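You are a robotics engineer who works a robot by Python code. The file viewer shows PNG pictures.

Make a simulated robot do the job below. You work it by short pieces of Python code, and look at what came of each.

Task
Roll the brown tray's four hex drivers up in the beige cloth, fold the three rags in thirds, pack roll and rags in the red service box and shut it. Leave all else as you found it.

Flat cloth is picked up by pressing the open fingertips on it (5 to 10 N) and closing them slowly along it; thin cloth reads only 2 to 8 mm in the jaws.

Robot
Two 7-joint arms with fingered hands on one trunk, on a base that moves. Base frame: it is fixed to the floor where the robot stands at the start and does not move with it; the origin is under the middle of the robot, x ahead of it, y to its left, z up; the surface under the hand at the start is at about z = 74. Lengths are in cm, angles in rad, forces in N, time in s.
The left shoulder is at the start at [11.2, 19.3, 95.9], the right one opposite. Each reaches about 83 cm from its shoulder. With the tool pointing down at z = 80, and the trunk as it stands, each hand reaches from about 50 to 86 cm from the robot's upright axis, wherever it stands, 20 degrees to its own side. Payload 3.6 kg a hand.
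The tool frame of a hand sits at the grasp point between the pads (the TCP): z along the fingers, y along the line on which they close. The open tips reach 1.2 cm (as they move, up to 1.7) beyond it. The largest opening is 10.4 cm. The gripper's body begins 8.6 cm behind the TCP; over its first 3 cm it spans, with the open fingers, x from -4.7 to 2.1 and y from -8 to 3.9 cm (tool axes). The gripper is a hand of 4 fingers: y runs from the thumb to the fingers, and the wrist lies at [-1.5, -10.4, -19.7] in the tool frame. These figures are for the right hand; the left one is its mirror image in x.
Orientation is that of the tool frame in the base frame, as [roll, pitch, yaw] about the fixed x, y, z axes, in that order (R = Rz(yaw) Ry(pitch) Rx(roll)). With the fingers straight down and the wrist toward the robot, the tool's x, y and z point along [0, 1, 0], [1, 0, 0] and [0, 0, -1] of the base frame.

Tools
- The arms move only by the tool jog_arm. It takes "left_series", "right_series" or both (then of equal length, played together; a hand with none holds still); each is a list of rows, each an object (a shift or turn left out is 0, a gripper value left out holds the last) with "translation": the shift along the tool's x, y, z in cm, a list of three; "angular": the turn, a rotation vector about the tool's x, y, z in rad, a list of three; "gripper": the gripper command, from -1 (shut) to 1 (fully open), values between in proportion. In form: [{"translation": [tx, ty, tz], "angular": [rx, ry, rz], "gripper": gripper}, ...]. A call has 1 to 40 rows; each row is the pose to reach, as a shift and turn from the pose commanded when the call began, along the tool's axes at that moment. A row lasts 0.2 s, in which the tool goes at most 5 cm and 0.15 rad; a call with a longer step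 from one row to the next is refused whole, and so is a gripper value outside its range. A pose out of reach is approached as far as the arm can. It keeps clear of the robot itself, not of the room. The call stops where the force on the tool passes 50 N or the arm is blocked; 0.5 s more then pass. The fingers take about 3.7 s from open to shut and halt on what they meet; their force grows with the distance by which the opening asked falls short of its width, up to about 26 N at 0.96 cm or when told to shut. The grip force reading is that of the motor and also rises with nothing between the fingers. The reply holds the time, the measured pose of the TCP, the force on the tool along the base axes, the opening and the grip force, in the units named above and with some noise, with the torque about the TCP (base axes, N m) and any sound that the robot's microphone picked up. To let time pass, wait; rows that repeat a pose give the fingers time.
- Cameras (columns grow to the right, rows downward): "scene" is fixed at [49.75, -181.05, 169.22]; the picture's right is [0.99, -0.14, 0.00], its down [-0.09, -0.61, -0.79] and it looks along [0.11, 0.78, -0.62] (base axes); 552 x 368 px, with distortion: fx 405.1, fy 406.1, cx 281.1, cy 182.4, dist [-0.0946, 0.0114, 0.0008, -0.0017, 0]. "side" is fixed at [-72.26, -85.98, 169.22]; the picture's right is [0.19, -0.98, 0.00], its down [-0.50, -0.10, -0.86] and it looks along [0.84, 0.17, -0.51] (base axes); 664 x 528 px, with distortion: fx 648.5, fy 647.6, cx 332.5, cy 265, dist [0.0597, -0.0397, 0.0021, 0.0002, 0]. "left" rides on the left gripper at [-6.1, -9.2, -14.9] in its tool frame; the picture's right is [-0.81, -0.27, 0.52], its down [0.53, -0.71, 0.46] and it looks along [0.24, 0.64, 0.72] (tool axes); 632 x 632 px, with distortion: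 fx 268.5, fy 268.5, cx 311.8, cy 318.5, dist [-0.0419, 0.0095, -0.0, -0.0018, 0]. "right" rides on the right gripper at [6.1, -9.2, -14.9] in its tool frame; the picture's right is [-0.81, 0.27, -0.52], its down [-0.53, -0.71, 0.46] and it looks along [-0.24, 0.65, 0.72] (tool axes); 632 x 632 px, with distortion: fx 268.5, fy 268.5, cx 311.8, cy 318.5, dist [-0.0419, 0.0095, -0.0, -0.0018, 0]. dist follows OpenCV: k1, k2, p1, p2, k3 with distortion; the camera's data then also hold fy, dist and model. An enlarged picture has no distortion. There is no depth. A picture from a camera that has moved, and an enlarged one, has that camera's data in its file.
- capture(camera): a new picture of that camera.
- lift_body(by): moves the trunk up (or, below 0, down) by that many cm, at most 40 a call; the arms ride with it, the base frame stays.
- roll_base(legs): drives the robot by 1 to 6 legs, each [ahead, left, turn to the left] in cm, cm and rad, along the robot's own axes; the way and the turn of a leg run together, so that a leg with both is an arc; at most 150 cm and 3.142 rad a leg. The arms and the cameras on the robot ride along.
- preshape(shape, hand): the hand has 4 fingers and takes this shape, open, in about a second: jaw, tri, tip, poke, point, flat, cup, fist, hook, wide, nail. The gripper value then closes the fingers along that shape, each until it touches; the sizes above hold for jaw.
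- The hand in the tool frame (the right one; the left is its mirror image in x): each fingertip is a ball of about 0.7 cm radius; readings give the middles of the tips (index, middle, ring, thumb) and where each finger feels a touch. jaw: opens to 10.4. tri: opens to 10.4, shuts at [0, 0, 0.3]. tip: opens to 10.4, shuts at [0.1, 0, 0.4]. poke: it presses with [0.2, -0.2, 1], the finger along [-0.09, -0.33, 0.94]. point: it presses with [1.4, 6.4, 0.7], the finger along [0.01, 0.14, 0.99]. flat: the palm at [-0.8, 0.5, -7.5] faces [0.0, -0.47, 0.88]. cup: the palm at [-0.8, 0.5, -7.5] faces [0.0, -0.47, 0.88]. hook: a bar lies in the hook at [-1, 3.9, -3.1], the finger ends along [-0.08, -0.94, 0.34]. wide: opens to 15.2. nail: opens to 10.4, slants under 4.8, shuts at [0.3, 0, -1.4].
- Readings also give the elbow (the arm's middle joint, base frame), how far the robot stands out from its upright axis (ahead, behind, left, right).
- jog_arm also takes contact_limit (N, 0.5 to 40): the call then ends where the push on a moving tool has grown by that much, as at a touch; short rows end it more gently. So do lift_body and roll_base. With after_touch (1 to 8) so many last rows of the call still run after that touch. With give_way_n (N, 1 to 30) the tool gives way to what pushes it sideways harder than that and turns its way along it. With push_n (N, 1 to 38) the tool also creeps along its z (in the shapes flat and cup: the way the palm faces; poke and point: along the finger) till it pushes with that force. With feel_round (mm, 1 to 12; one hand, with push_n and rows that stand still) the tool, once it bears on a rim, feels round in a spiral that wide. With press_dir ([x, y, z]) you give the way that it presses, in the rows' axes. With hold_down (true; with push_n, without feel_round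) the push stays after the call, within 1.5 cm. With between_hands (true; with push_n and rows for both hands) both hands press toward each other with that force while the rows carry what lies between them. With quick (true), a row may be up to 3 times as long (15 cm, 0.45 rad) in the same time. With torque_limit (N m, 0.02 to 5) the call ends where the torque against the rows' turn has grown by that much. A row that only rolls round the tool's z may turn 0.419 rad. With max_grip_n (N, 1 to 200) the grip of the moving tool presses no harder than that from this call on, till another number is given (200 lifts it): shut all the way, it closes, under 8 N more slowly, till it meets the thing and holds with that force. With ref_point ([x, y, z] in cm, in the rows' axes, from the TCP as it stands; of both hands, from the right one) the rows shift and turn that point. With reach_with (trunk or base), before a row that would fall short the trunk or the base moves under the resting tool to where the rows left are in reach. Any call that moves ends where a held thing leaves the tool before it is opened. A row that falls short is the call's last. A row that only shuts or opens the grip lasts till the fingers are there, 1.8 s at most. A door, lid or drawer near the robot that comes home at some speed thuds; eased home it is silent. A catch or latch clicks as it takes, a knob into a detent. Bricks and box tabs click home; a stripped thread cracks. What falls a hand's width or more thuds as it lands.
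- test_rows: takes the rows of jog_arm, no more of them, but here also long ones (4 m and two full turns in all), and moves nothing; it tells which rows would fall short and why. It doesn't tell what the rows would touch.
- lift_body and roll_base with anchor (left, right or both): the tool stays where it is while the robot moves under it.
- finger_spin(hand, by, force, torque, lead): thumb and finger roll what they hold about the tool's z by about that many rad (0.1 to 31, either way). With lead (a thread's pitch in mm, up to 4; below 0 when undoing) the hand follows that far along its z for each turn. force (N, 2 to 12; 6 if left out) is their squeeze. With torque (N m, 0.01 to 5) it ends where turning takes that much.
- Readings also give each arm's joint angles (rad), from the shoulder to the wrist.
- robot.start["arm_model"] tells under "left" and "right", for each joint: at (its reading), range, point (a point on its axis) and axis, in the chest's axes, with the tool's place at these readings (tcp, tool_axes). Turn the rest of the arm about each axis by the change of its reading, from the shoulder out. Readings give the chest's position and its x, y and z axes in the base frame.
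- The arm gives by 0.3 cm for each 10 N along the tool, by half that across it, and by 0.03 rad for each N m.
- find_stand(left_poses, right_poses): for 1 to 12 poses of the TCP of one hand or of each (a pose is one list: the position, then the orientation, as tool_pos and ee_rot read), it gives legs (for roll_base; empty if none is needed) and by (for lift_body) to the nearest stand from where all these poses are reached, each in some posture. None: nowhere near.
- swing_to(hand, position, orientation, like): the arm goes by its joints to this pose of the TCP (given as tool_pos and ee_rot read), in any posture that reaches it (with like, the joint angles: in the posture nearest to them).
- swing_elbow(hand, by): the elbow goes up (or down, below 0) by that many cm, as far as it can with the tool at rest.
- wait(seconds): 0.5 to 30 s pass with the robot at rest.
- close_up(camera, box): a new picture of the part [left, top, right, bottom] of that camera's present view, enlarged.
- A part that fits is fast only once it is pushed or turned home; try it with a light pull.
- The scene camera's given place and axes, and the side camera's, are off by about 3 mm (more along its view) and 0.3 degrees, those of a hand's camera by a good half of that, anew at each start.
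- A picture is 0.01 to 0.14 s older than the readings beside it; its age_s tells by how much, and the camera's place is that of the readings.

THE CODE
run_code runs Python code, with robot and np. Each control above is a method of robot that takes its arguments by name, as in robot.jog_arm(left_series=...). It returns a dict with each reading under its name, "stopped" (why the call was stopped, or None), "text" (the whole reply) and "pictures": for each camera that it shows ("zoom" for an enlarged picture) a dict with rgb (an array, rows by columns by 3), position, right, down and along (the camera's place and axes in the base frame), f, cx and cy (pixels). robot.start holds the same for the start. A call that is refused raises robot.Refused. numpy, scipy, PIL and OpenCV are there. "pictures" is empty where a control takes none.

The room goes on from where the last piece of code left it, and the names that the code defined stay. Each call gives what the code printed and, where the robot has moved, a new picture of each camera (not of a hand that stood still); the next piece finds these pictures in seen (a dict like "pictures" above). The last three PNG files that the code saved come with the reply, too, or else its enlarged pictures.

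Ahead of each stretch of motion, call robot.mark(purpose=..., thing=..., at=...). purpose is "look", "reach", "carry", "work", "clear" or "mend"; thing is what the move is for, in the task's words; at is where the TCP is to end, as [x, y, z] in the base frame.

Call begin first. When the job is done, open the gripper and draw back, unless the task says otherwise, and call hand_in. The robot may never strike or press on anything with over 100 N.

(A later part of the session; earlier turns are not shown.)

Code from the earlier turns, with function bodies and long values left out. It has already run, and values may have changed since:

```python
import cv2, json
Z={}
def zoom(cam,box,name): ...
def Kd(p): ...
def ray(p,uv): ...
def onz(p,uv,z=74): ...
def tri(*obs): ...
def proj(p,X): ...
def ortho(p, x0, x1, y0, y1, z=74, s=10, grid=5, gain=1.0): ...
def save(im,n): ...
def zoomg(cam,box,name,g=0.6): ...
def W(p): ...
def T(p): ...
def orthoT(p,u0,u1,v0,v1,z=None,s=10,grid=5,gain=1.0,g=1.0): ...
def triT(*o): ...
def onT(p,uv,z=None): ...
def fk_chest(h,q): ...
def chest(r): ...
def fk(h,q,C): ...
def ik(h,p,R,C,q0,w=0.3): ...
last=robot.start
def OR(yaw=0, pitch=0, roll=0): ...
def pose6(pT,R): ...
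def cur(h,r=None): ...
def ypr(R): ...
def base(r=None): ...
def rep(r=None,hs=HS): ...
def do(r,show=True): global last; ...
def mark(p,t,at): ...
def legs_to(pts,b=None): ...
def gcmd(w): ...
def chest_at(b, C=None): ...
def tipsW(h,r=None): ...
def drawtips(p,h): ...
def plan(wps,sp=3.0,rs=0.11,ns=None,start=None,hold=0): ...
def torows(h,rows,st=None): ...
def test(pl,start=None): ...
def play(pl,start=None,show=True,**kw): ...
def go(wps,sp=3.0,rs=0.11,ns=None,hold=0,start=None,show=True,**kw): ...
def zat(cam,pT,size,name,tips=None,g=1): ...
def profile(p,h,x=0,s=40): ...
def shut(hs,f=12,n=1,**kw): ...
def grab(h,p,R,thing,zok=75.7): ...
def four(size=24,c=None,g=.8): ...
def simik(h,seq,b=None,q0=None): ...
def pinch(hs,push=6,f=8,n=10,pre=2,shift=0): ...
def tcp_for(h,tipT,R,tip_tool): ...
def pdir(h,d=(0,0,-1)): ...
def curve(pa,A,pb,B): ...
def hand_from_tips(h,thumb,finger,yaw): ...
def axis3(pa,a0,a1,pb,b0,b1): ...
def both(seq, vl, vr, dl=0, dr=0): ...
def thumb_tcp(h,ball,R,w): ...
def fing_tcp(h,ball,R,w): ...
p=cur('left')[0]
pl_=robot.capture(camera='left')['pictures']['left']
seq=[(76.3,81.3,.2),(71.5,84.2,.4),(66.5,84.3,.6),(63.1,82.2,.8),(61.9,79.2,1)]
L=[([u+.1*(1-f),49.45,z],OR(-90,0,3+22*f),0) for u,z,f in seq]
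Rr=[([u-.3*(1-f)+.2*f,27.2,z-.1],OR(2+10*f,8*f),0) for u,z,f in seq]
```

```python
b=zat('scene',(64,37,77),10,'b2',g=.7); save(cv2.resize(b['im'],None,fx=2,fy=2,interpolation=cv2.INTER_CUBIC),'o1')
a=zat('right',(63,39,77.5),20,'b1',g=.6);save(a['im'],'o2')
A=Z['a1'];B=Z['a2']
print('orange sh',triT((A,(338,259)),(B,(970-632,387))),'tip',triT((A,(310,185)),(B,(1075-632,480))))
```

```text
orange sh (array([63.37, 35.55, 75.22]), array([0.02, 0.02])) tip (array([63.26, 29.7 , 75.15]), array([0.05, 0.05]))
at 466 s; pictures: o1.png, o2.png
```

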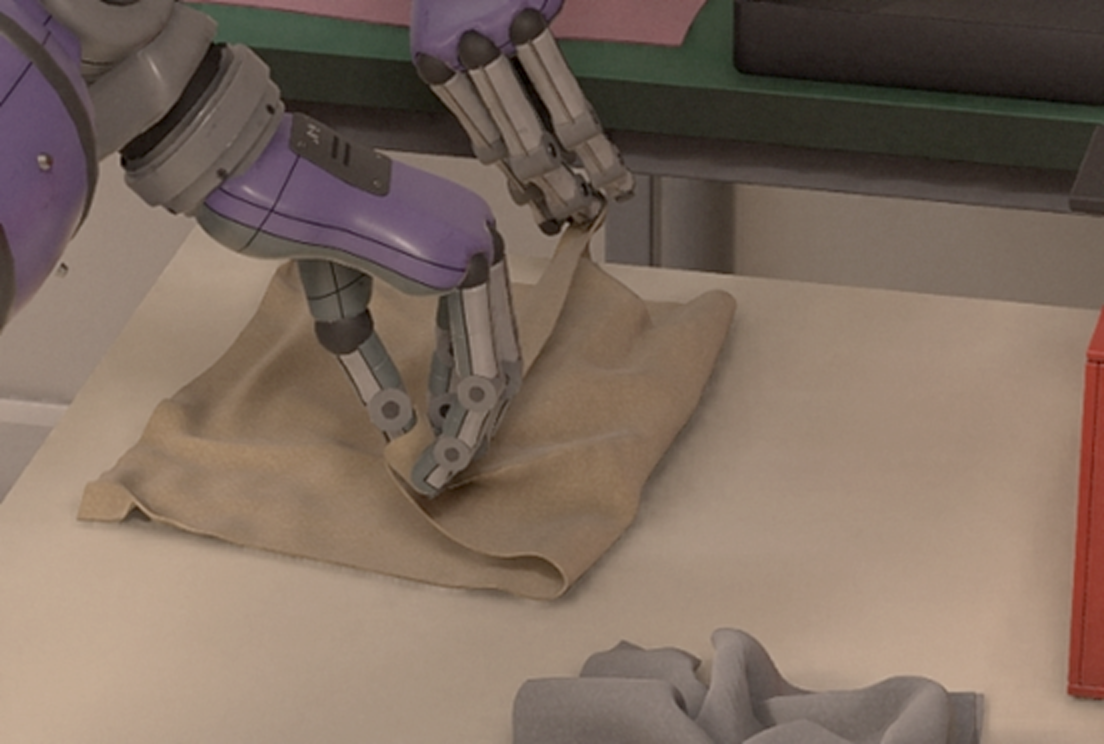

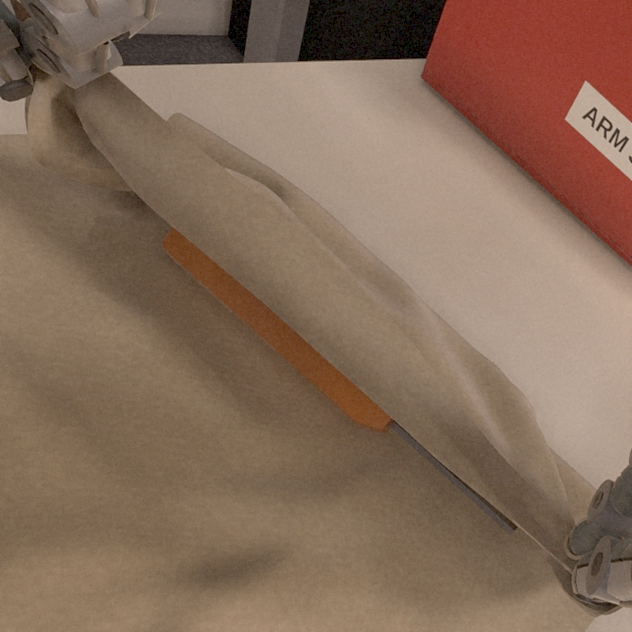

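```python
mark('clear','beige cloth',[57,48.5,81.5])
r=go({'left':[([62.1,49.2,78.1],OR(-90,0,27),0),([61.7,49.9,78.1],OR(-90,0,26),2.8),([60.3,50.2,79.3],OR(-90,0,20),3.4),([57,49.5,81.5],OR(-90,0,8),4.2)],
      'right':[([62.3,27.3,77.9],OR(14,8),0),([62.2,27,78],OR(18,6),2.8),([61,26.2,80.2],OR(30,3),3.4),([58,26.5,82],OR(58,0),4.2)]},ns=[3,4,3,5])
four(26,(64,38,76))
b=zat('scene',(64,37,76),11,'b2',g=.7); save(cv2.resize(b['im'],None,fx=2,fy=2,interpolation=cv2.INTER_CUBIC),'o1')
pr_=robot.capture(camera='right')['pictures']['right'];pl_=robot.capture(camera='left')['pictures']['left']
save(np.hstack([orthoT(pl_,42,74,20,56,z=74.3,s=20,g=.75),orthoT(pr_,42,74,20,56,z=74.3,s=20,g=.75)]),'o3')
```

```text
t 469.2 stopped: None | base [18.52 38.73 -0.11] chest z 107.48
  l [57.05 49.52 81.52] ypr [-90.2  -0.1   8.2] w 4.12 gf 0.1 F [ 0.09 -0.82  0.3 ] elb [41. 85. 98.] q [ 1.56  1.12 -1.07  2.33  1.51 -1.06 -0.52]
  r [57.98 26.56 82.03] ypr [58.2  0.1 -0.4] w 4.14 gf 0.0 F [0.28 0.1  0.1 ] elb [40. -8. 98.] q [ 1.49  1.15 -1.    2.41  1.24 -1.08  0.17]
  > ["left joints allow a turn about the tool's z of: [3.491, -0.349]", "right joints allow a turn about the tool's z of: [0.175, -3.665]"]
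at 469 s; pictures: scene, right, left, side, o2.png, o1.png, o3.png
```

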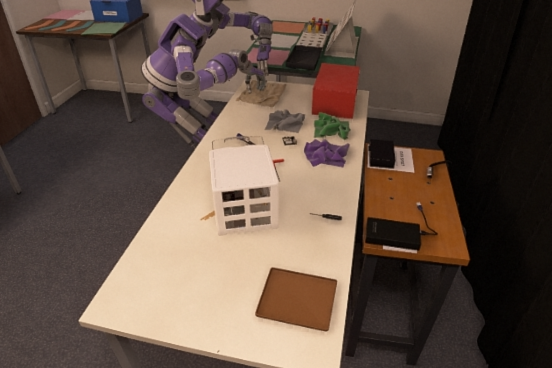

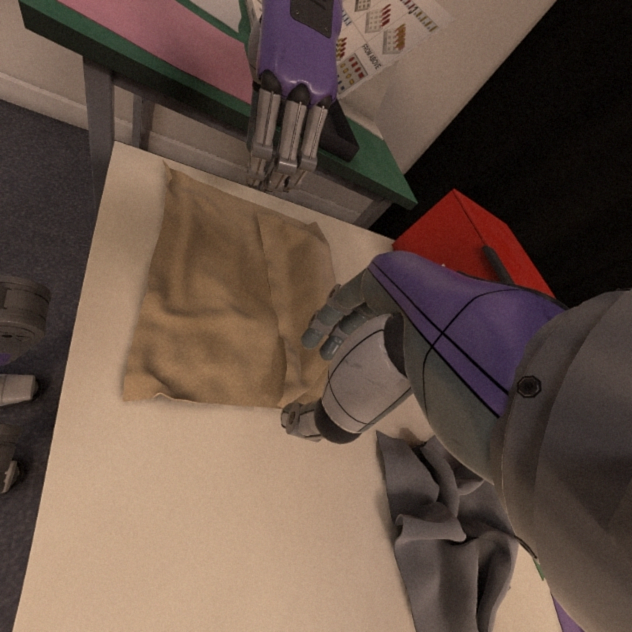

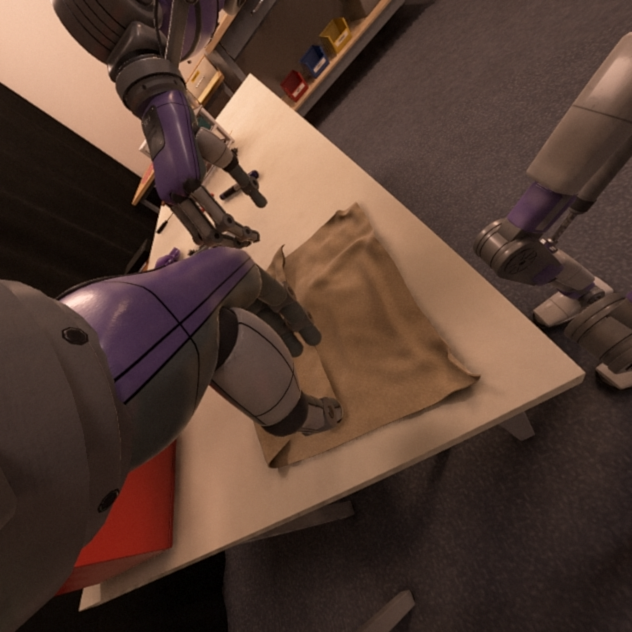

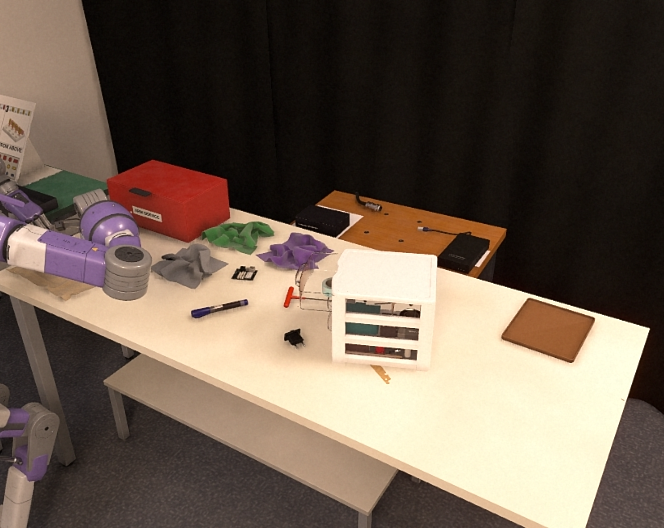

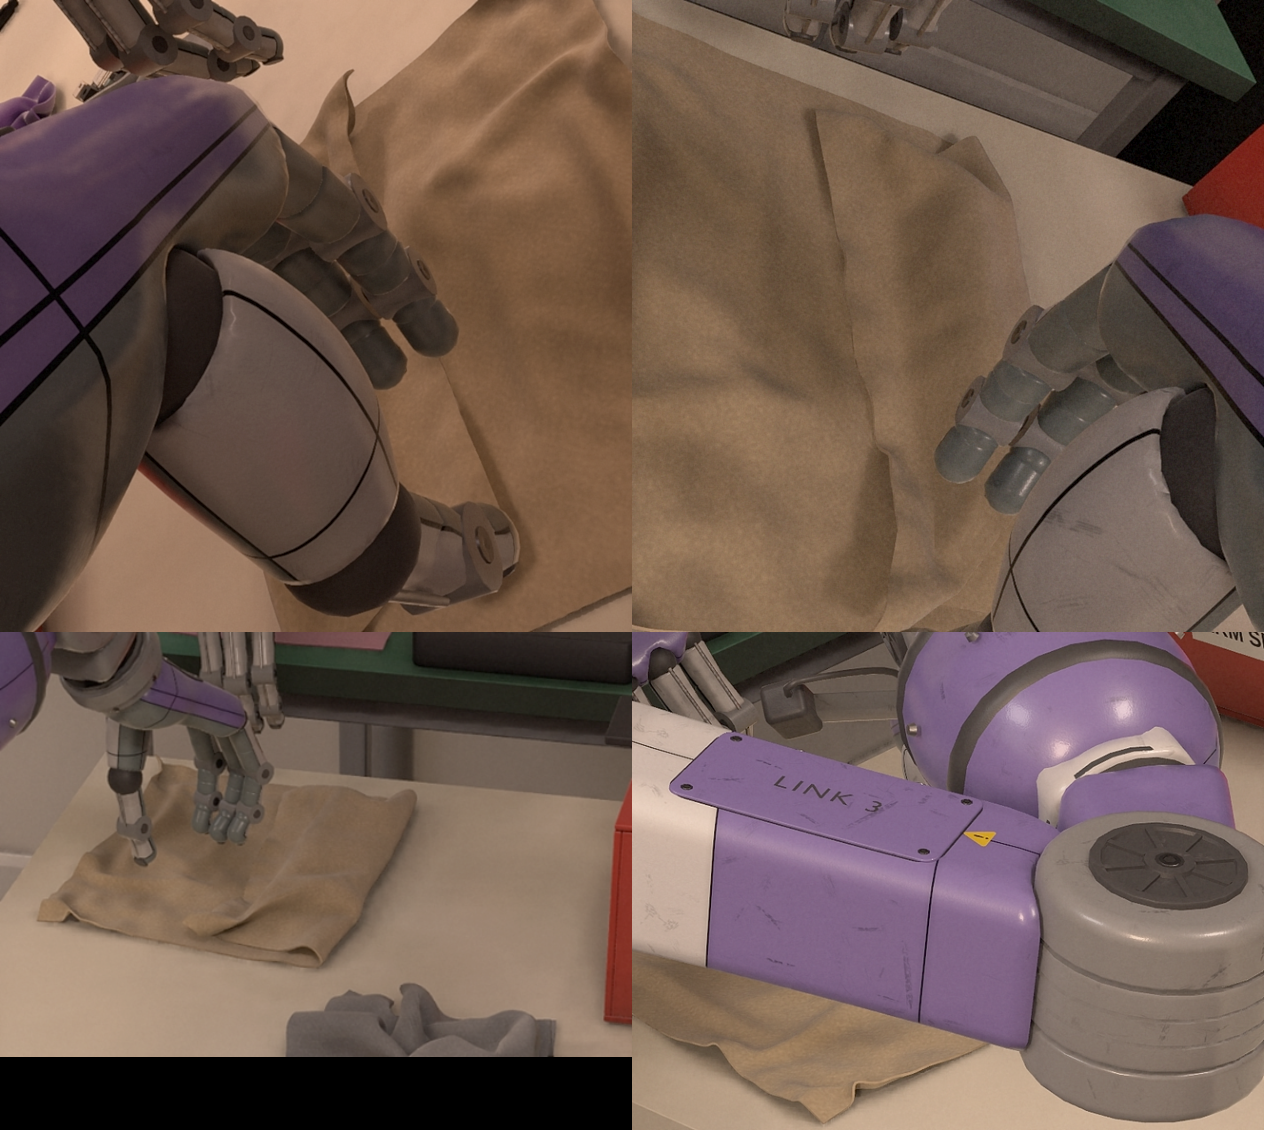

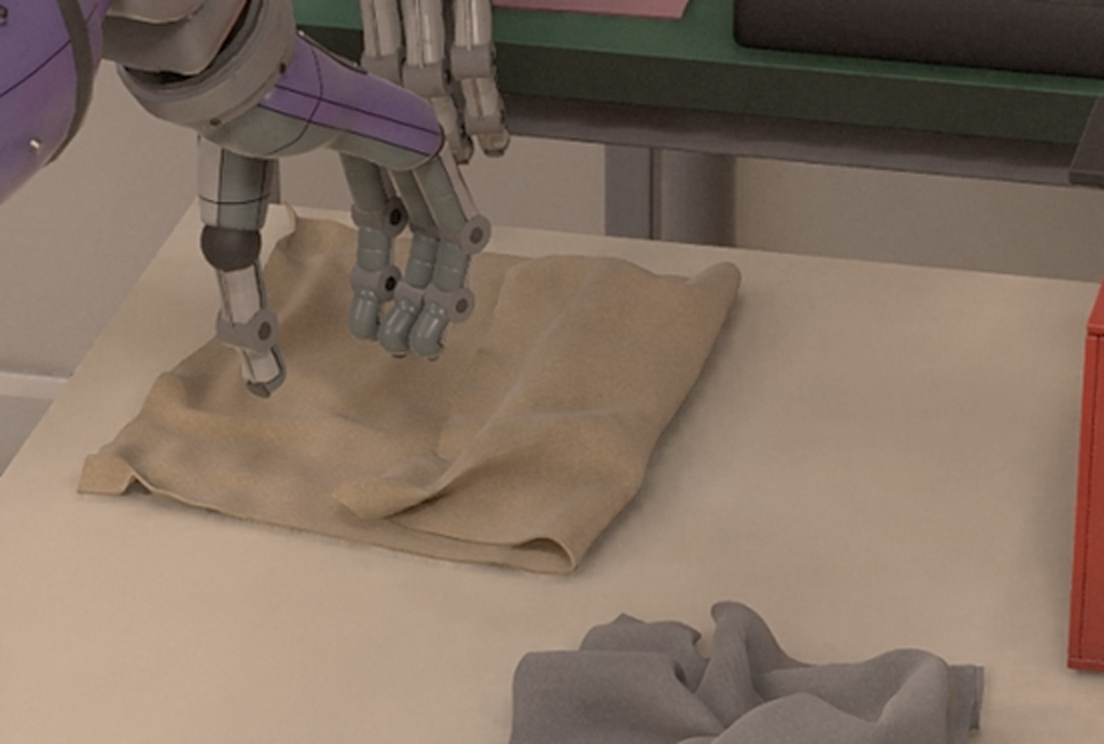

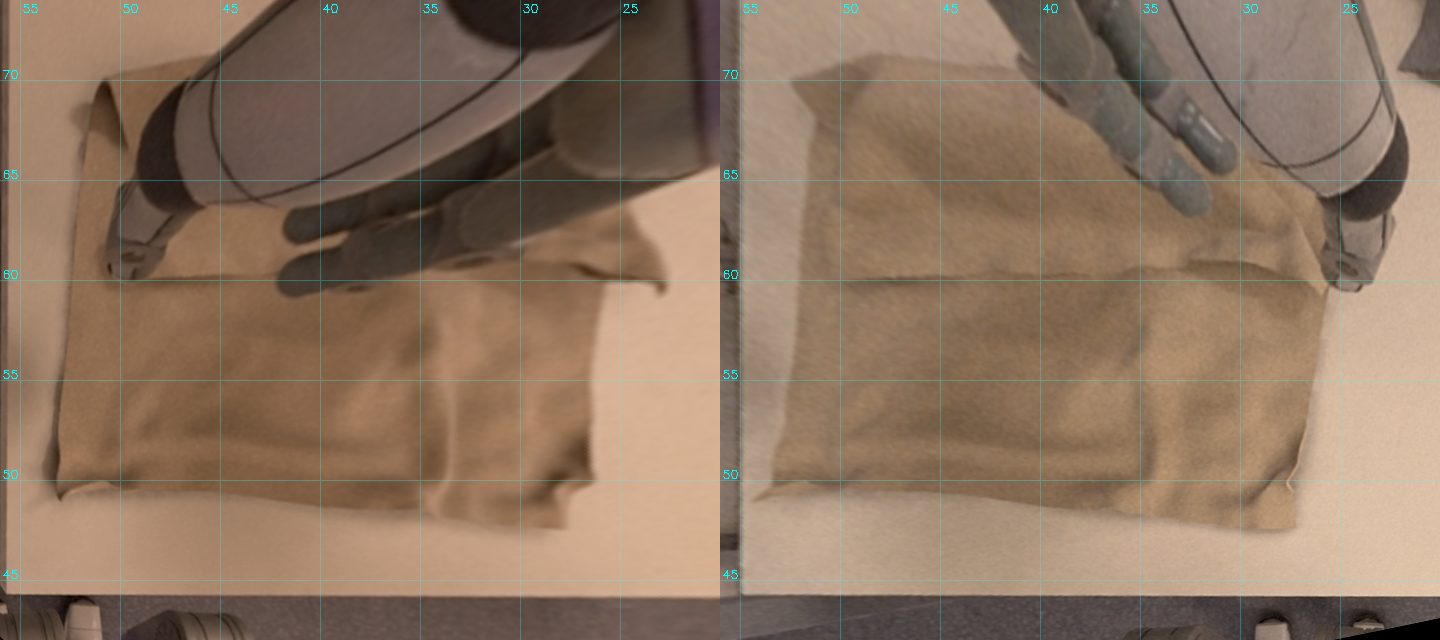

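```python
a=zat('right',(65,41,76),16,'b1',g=.6);
b=zat('side',(65,40,76),14,'b3',g=.7)
c=zat('scene',(65,38,76),8,'b2',g=.7)
def enh(im):
    g=cv2.cvtColor(im,cv2.COLOR_RGB2GRAY).astype(np.float32);g=cv2.GaussianBlur(g,(0,0),1.5)
    m=cv2.GaussianBlur(g,(0,0),60);x=np.clip(128+(g/m-1)*600,0,255).astype(np.uint8);return np.dstack([x]*3)
save(np.hstack([a['im'],enh(a['rgb'])]),'o1')
save(cv2.resize(enh(c['rgb']),None,fx=2,fy=2,interpolation=cv2.INTER_CUBIC),'o2')
# draw expected silhouettes of the 3+1 stack top and of a flat row
im=cv2.resize(c['im'],None,fx=2,fy=2,interpolation=cv2.INTER_CUBIC)
for (u,z,col) in [(65,78.0,(0,255,0)),(62.4,76.3,(255,128,0)),(68.5,76.3,(0,128,255))]:
    p=proj(c,W(np.array([[u,35.8,z],[u,45.8,z]])) if False else np.array([W([u,35.8,z]),W([u,45.8,z])]))*2
    p=p+[0,0];cv2.line(im,tuple(map(int,p[0])),tuple(map(int,p[1])),col,1)
save(im,'o3')
```

```text
at 469 s; pictures: o1.png, o2.png, o3.png
```

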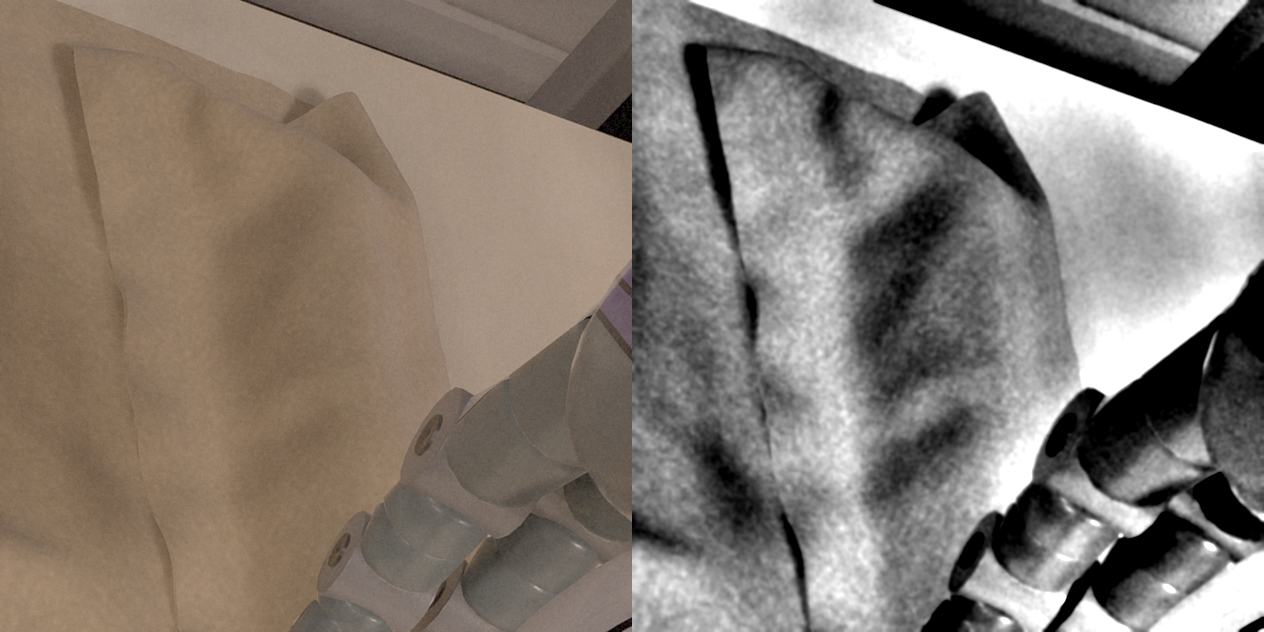

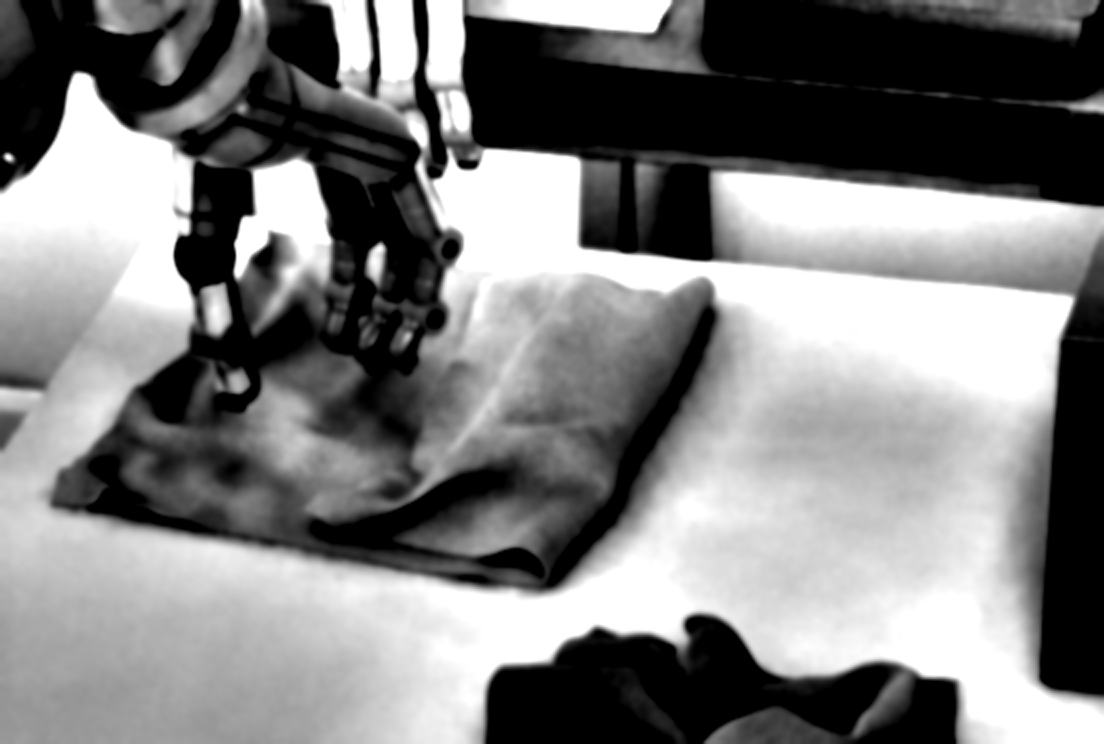

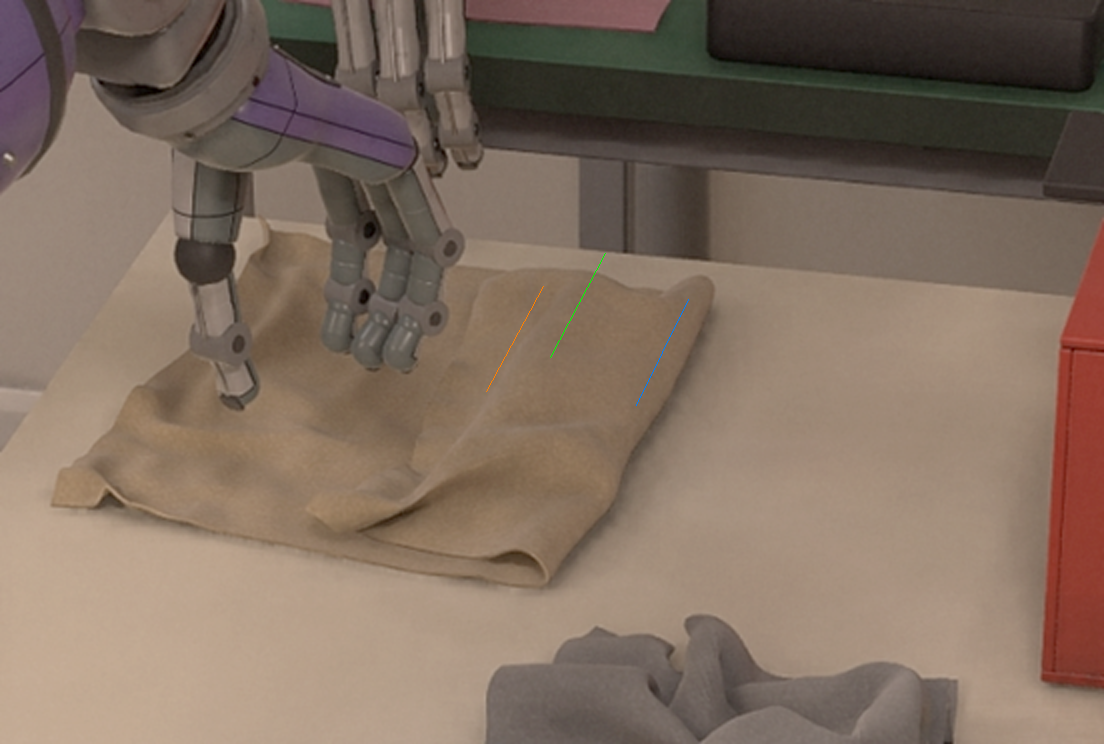

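```python
a=zat('right',(60,27,76),10,'b1',g=.65);b=zat('left',(60,27,76),10,'b2',g=.65)
c=zat('right',(61,48,75),10,'b3',g=.65);d=zat('left',(61,48,75),10,'b4',g=.65)
save(np.vstack([np.hstack([a['im'],b['im']]),np.hstack([c['im'],d['im']])]),'o1')
e=zat('scene',(62,28,75.5),8,'b5',g=.7); save(cv2.resize(e['im'],None,fx=2,fy=2,interpolation=cv2.INTER_CUBIC),'o2')
```

```text
at 469 s; pictures: o1.png, o2.png
```

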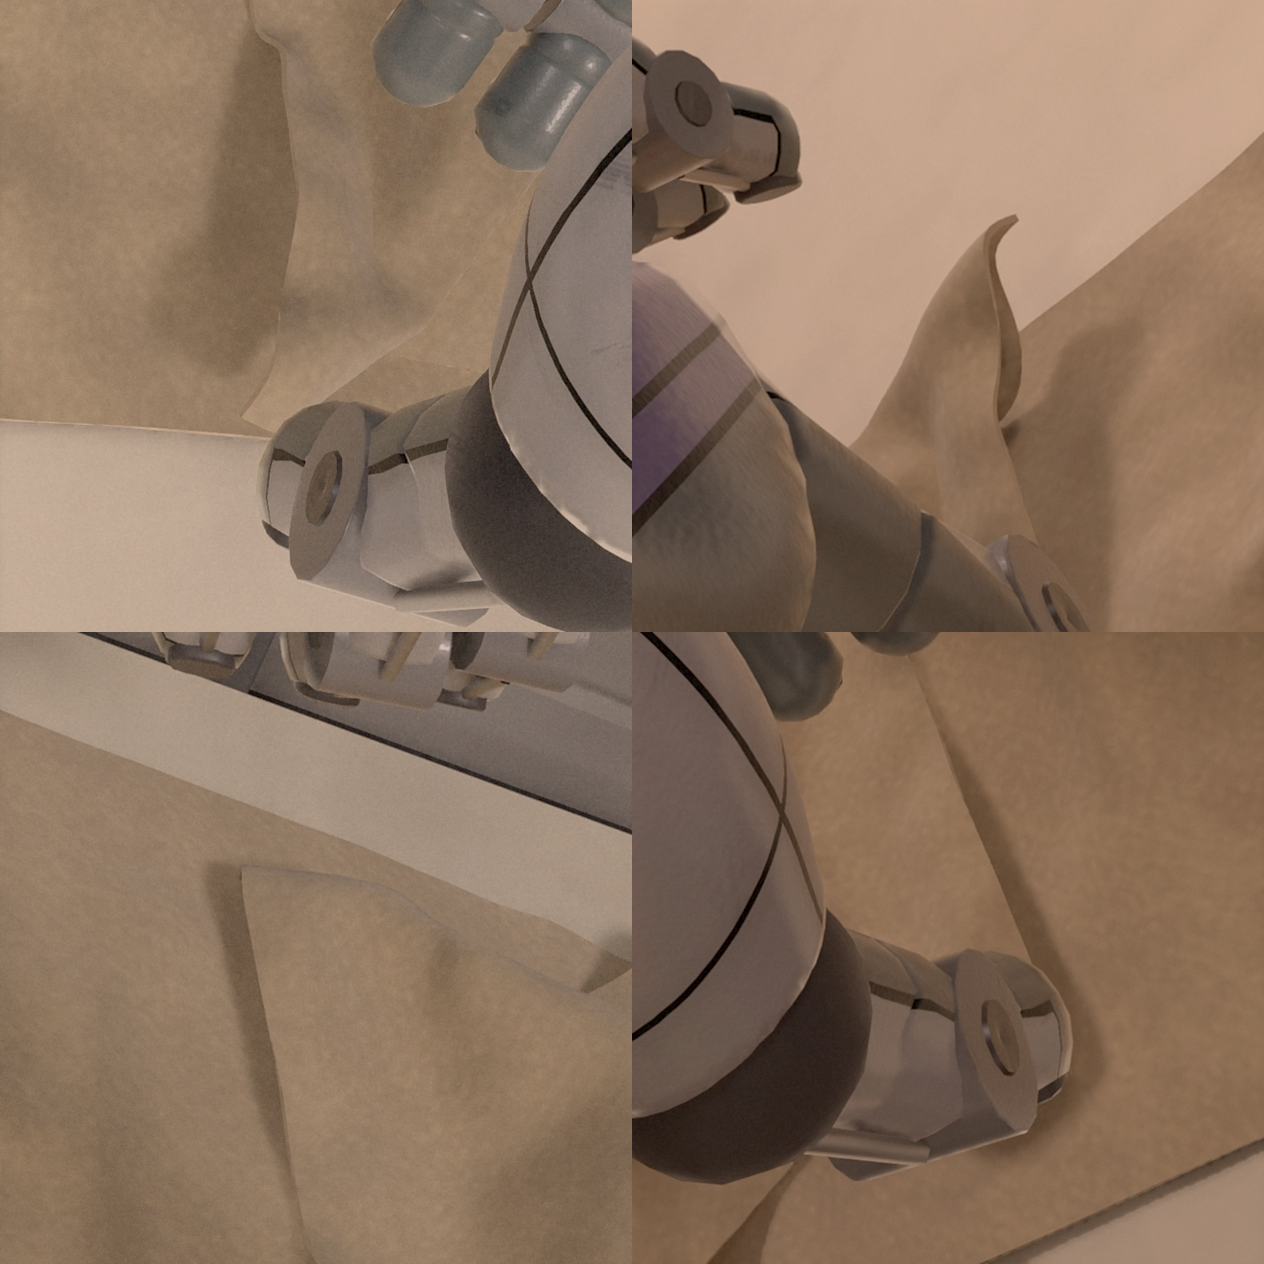

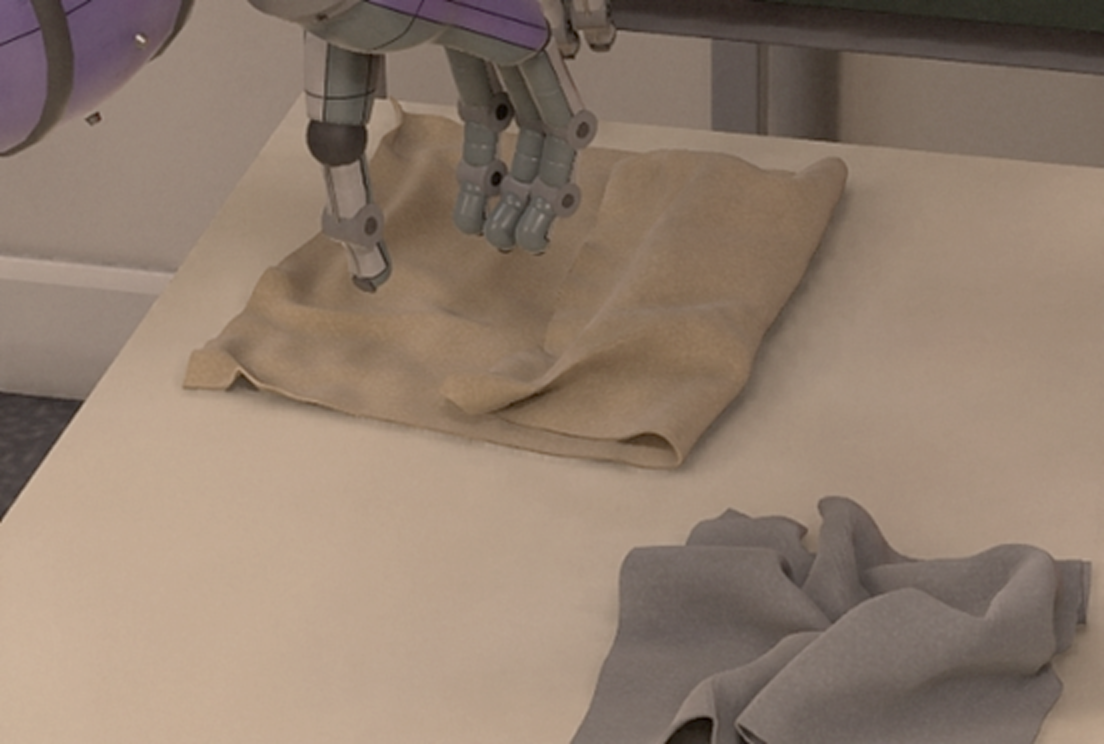

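```python
A,B,C,D,E=[Z['b%d'%i] for i in range(1,6)]
print('R tip',triT((A,(241,416)),(B,(385,217))),triT((A,(241,416)),(E,(441/2,388/2))))
curve(A,[(272,370),(278,315),(290,245),(298,190),(285,60)],B,[(385,217),(365,235),(360,262),(375,310),(388,370),(383,395),(368,420),(380,460),(403,530)])
curve(A,[(330,390),(385,355),(440,295),(500,220)],E,[(441/2,388/2),(470/2,414/2),(500/2,410/2),(540/2,428/2),(600/2,438/2),(660/2,433/2)])
print('L tip',triT((C,(243,234)),(E,(612/2,153/2))))
for z in (74.3,75,75.5,76): print(z,[onT(C,p,z).round(1) for p in[(243,234),(300,240),(380,255),(440,290),(520,340),(588,360)]])
print(onT(C,(208,232),74.2))
```

```text
R tip (array([58.45, 25.64, 75.78]), array([0.06, 0.06])) (array([58.09, 25.45, 76.1 ]), array([0.27, 0.27]))
(272, 370) [59.47 26.4  75.18] 0.0
(278, 315) [60.   27.4  74.68] 0.01
(290, 245) [60.19 28.46 75.11] 0.01
(298, 190) [61.08 29.78 74.02] 0.11
(285, 60) [60.33 31.69 75.46] 0.24
(330, 390) [60.87 26.13 74.52] 0.03
(385, 355) [62.43 26.73 73.89] 0.03
(440, 295) [64.21 27.86 73.35] 0.07
(500, 220) [65.81 29.15 73.24] 0.59
L tip (array([59.2 , 48.22, 75.8 ]), array([0.21, 0.21]))
74.3 [array([60.2, 50.4, 74.3]), array([61.3, 50.7, 74.3]), array([62.8, 51. , 74.3]), array([63.9, 50.6, 74.3]), array([65.4, 49.9, 74.3]), array([66.9, 50. , 74.3])]
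75 [array([59.8, 49.5, 75. ]), array([60.8, 49.8, 75. ]), array([62.3, 50.1, 75. ]), array([63.4, 49.7, 75. ]), array([64.9, 49.1, 75. ]), array([66.3, 49.1, 75. ])]
75.5 [array([59.5, 48.9, 75.5]), array([60.5, 49.2, 75.5]), array([62. , 49.4, 75.5]), array([63.1, 49.1, 75.5]), array([64.5, 48.5, 75.5]), array([65.9, 48.5, 75.5])]
76 [array([59.3, 48.3, 76. ]), array([60.3, 48.6, 76. ]), array([61.7, 48.8, 76. ]), array([62.7, 48.4, 76. ]), array([64.1, 47.8, 76. ]), array([65.5, 47.9, 76. ])]
[59.6  50.31 74.2 ]
at 469 s; pictures: none, as the robot has not moved
```

```python
import inspect
four(36,(61,38.7,75))
```

```text
at 469 s; pictures: o2.png
```

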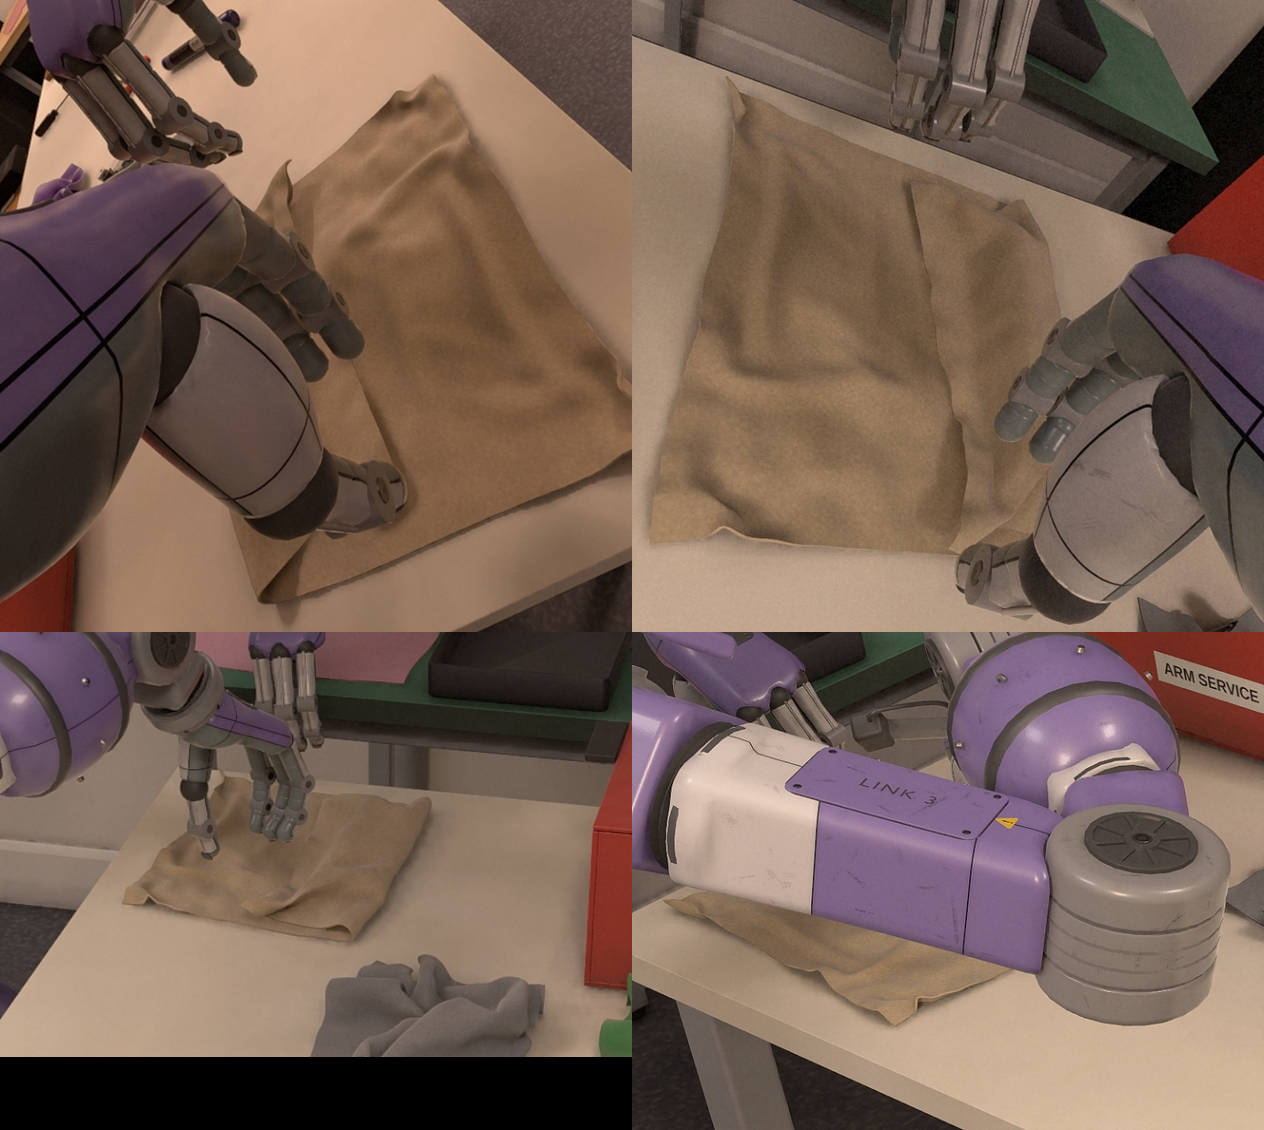

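```python
a=zat('left',(62,49,75),18,'b1',g=.8)
b=zat('right',(59.5,27,75),14,'b2',g=.8)
c=zat('scene',(61,27,75),18,'b3',g=.8)
d=zat('right',(62,48,75),16,'b4',g=.8)
f=lambda im:cv2.resize(im,(632,int(632*im.shape[0]/im.shape[1])))
u,v=f(c['im']),f(d['im']);H=max(len(u),len(v));pad=lambda im:np.pad(im,((0,H-len(im)),(0,0),(0,0)))
save(np.vstack([np.hstack([a['im'],b['im']]),np.hstack([pad(u),pad(v)])]),'o2')
pl=robot.capture(camera='left')['pictures']['left'];pr=robot.capture(camera='right')['pictures']['right']
save(np.hstack([orthoT(pl,44,76,22,56,74.4,18,2,g=.8),orthoT(pr,44,76,22,56,74.4,18,2,g=.8)]),'o1')
rep(last)
```

```text
t 469.2 stopped: None | base [18.52 38.73 -0.11] chest z 107.48
  l [57.05 49.52 81.52] ypr [-90.2  -0.1   8.2] w 4.12 gf 0.1 F [ 0.09 -0.82  0.3 ] elb [41. 85. 98.] q [ 1.56  1.12 -1.07  2.33  1.51 -1.06 -0.52]
  r [57.98 26.56 82.03] ypr [58.2  0.1 -0.4] w 4.14 gf 0.0 F [0.28 0.1  0.1 ] elb [40. -8. 98.] q [ 1.49  1.15 -1.    2.41  1.24 -1.08  0.17]
  > ["left joints allow a turn about the tool's z of: [3.491, -0.349]", "right joints allow a turn about the tool's z of: [0.175, -3.665]"]
at 469 s; pictures: o2.png, o1.png
```

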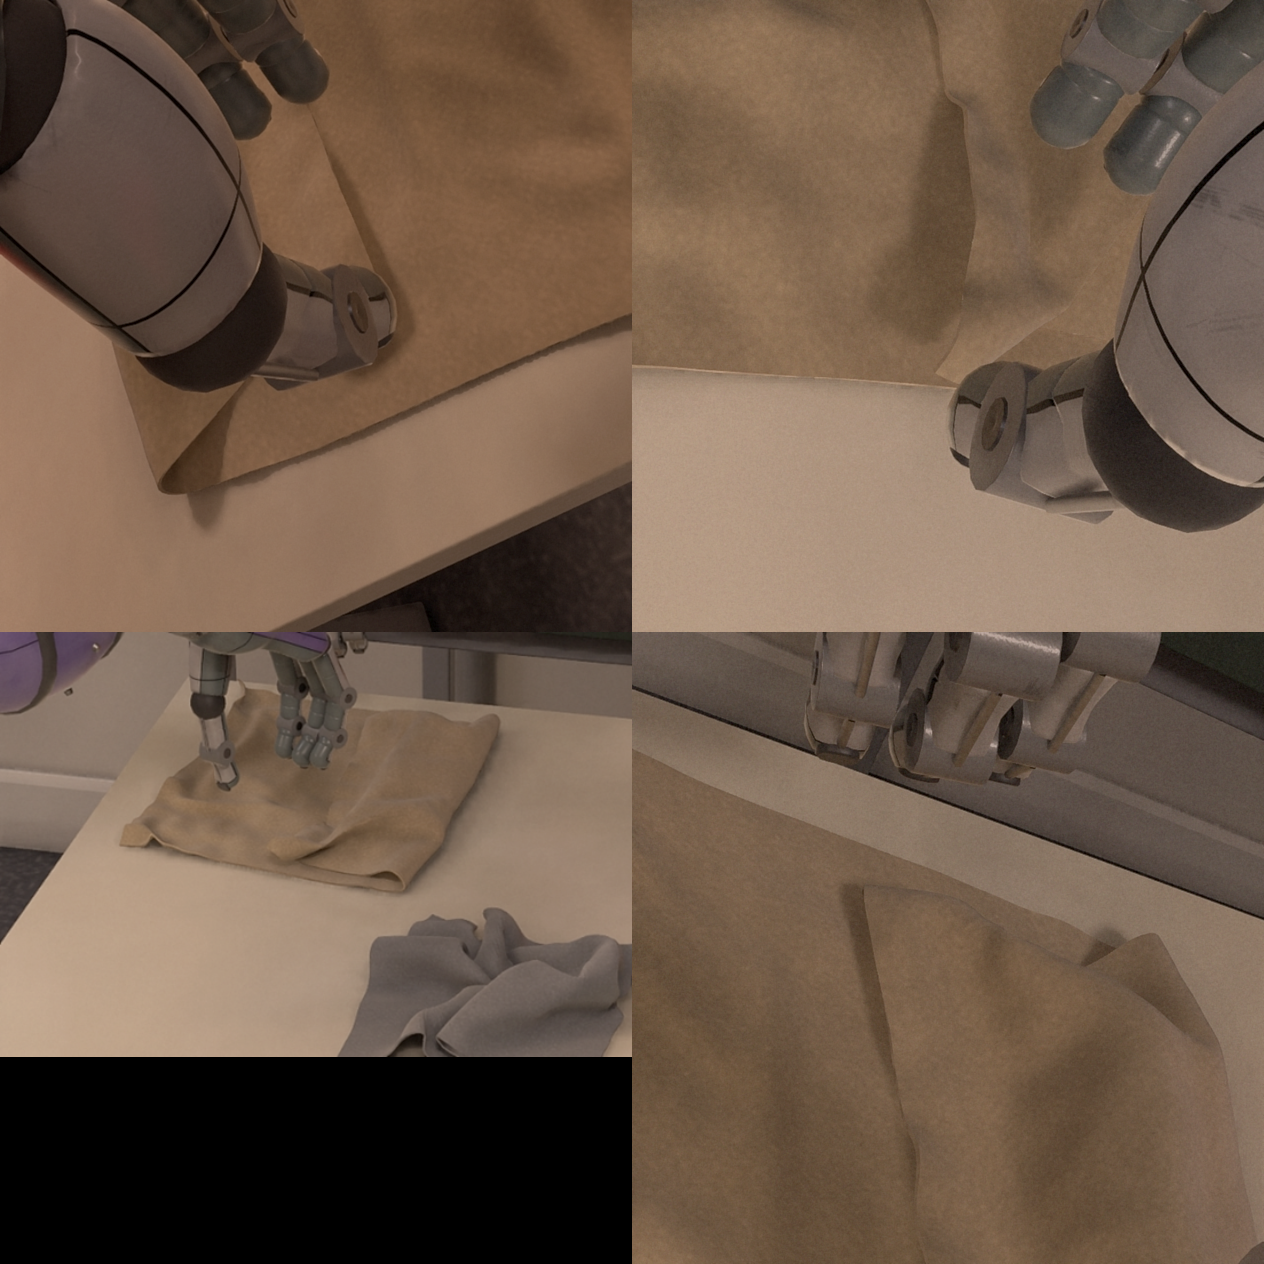

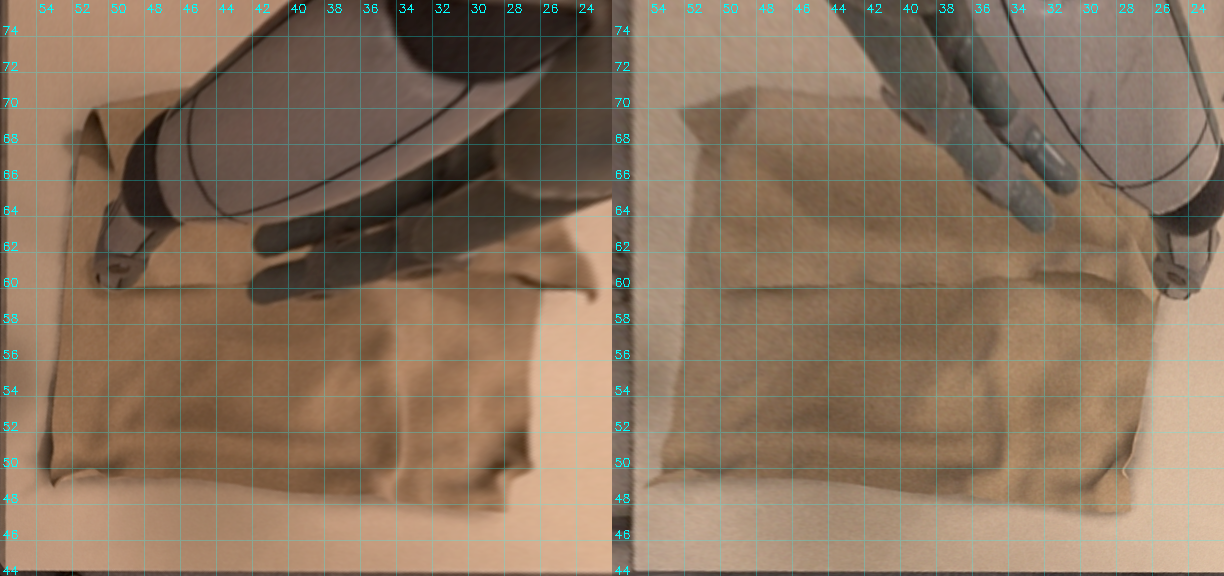

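```python
RL=OR(-90,33,0);RR=OR(35,25,0)
wl=2.6;wr=3.2
pL0=thumb_tcp('left',[61.9,51.2,75.05],RL,wl);pL1=thumb_tcp('left',[61.9,48.4,75.05],RL,wl)
pR0=thumb_tcp('right',[57.2,26.0,74.95],RR,wr);pR1=thumb_tcp('right',[60.4,28.0,75.0],RR,wr)
print(pL0,pL1,pR0,pR1)
simik('left',[(pL0,RL),(pL1,RL),([70,48.5,84.5],OR(-90,20,0)),([80.5,48,76.5],OR(-90,10,0))])
simik('right',[(pR0,RR),(pR1,RR),([69,27,84.5],OR(35,10,0)),([79.5,26,76.5],OR(35,0,0))])
for y,p in[(45,20),(50,25),(60,25),(30,15)]:
    R=OR(y,p,0);simik('right',[(thumb_tcp('right',[57.2,26.0,74.95],R,wr),R)])
print(robot.start['arm_model']['right'])
```

```text
[61.9  49.68 76.43] [61.9  46.88 76.43] [58.82 27.13 76.23] [62.02 29.13 76.28]
  l [61.9  49.68 76.43] [-90.  33.  -0.] q [ 1.04  0.95 -0.67  1.78  2.17 -1.05 -1.39] err 0.0 0.00 elb [38. 82. 90.] wr [63. 69. 87.]
  l [61.9  46.88 76.43] [-90.  33.  -0.] q [ 1.06  0.91 -0.72  1.81  2.11 -1.   -1.32] err 0.0 0.00 elb [39. 81. 89.] wr [63. 66. 87.]
  l [70.  48.5 84.5] [-90.  20.   0.] q [ 1.51  0.81 -0.81  1.64  1.95 -1.24 -1.01] err 0.0 0.00 elb [47. 79. 94.] wr [71. 65. 99.]
  l [80.5 48.  76.5] [-90.  10.   0.] q [ 1.7   0.45 -0.96  0.94  1.79 -1.34 -1.3 ] err 0.0 0.00 elb [54. 69. 95.] wr [82. 62. 94.]
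  r [58.82 27.13 76.23] [35. 25. -0.] q [ 0.39  0.98 -0.38  2.5   0.32 -0.69  0.48] err 0.0 0.00 elb [26. -6. 88.] wr [45. 16. 90.]
  r [62.02 29.13 76.28] [35. 25. -0.] q [ 0.58  0.87 -0.48  2.41  0.37 -0.78  0.42] err 0.0 0.00 elb [29. -4. 85.] wr [48. 18. 90.]
  r [69.  27.  84.5] [35. 10.  0.] q [ 1.19  0.78 -0.52  2.23  0.88 -1.33  0.32] err 0.0 0.00 elb [42. -2. 88.] wr [ 59.  18. 102.]
  r [79.5 26.  76.5] [35. -0.  0.] q [ 1.37  0.55 -0.67  1.62  0.88 -1.27  0.01] err 0.0 0.00 elb [48.  4. 88.] wr [72. 19. 96.]
  r [58.67 27.47 76.06] [45. 20.  0.] q [ 0.86  1.22 -0.82  2.44  0.49 -0.58  0.55] err 0.0 0.00 elb [32. -9. 95.] wr [48. 15. 91.]
  r [58.47 27.51 76.23] [50. 25. -0.] q [ 0.77  1.26 -0.76  2.39  0.59 -0.37  0.38] err 0.0 0.00 elb [ 31. -10.  95.] wr [48. 13. 90.]
  r [58.19 27.71 76.23] [60. 25. -0.] q [ 1.2   1.33 -1.18  2.31  1.17 -0.23 -0.17] err 0.0 0.00 elb [ 34. -10.  99.] wr [51. 12. 90.]
  r [59.08 27.08 75.87] [30. 15.  0.] q [ 0.9   1.11 -0.85  2.51  0.28 -0.96  0.83] err 0.1 0.00 elb [34. -8. 92.] wr [47. 18. 92.]
{'at': [1.70658, 1.8607, -0.50178, 2.15269, -1.409, 1.31929, -2.70194], 'range': [[-1.15192, 2.96706], [-0.40143, 2.56563], [-2.56563, 2.56563], [0.03491, 2.51327], [-2.86234, 2.86234], [-2.00713, 2.00713], [-3.00197, 3.00197]], 'point': [[2.0, -12.46, 0.0], [2.0, -19.26, 0.0], [-0.65, -28.23, -0.36], [-5.85, -49.56, 1.51], [-1.96, -48.32, 10.27], [6.62, -40.26, 25.92], [11.98, -40.26, 24.69]], 'axis': [[0.0, -1.0, 0.0], [0.1354, 0.0, -0.9908], [-0.2832, -0.9583, -0.0387], [-0.8975, 0.2506, 0.3628], [0.438, 0.4118, 0.7991], [-0.0943, 0.9051, -0.4147], [0.9749, -0.0005, -0.2227]], 'slides': [False, False, False, False, False, False, False], 'tcp': [27.31, -38.77, 17.57], 'tool_axes': [[0.0005, 1.0, 0.0002], [0.7646, -0.0006, 0.6446],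 [0.6446, -0.0002, -0.7646]]}
at 469 s; pictures: none, as the robot has not moved
```

```python
RL=OR(-90,30,0);RR=OR(42,22,0)
wl=2.6;wr=3.2
pL=thumb_tcp('left',[61.9,51.3,75.6],RL,wl);pR=thumb_tcp('right',[56.9,27.0,75.9],RR,wr)
mark('mend','beige cloth',pL)
go({'left':[(pL+[-.5,.3,2.2],OR(-90,24,2),3.0),(pL,RL,wl)],'right':[(pR+[-.3,-.2,2.5],OR(45,18,0),3.4),(pR,RR,wr)]},sp=2,rs=.09,contact_limit=4)
print(T(tipsW('left')),T(tipsW('right')))
a=zat('left',(62,49.5,75),12,'b1',g=.8)
b=zat('right',(59.5,27,75),12,'b2',g=.8)
c=zat('scene',(60,27,75),16,'b3',g=.8)
d=zat('right',(62,49,75.5),14,'b4',g=.8)
def quad(a,b,c,d,name='o2'):
    f=lambda im:cv2.resize(im,(632,int(632*im.shape[0]/im.shape[1])))
    rows=[]
    for x,y in((a,b),(c,d)):
        u,v=f(x['im']),f(y['im']);H=max(len(u),len(v));pad=lambda im:np.pad(im,((0,H-len(im)),(0,0),(0,0)))
        rows.append(np.hstack([pad(u),pad(v)]))
    save(np.vstack(rows),name)
quad(a,b,c,d)
```

```text
t 471.6 stopped: None | base [18.52 38.73 -0.11] chest z 107.48
  l [61.15 50.   79.45] ypr [-89.8  21.7   2.5] w 3.08 gf 0.0 F [-0.64  0.3   0.1 ] elb [39. 85. 96.] q [ 1.32  1.12 -0.95  1.99  2.06 -0.89 -1.15]
  r [58.25 27.81 80.61] ypr [48.6 12.8 -0.4] w 3.54 gf 0.1 F [0.46 0.49 0.2 ] elb [36. -9. 98.] q [ 1.26  1.25 -0.98  2.51  0.83 -0.8   0.46]
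  > ['right hand out of reach, approached as far as the arm can: row 6 (row 6: joint 4 at its end (1 is at the shoulder); short by 0.7 cm and 0.07 rad)', "left joints allow a turn about the tool's z of: [2.618, -0.524]", "right joints allow a turn about the tool's z of: [0.0, -4.014]"]
[[60.54 47.67 79.9 ]
 [62.31 47.77 79.95]
 [63.82 47.92 80.27]
 [61.1  52.19 78.28]] [[59.39 29.98 80.8 ]
 [60.66 28.97 80.77]
 [61.97 27.84 81.15]
 [56.72 26.05 79.7 ]]
at 472 s; pictures: scene, right, left, side, o2.png
```

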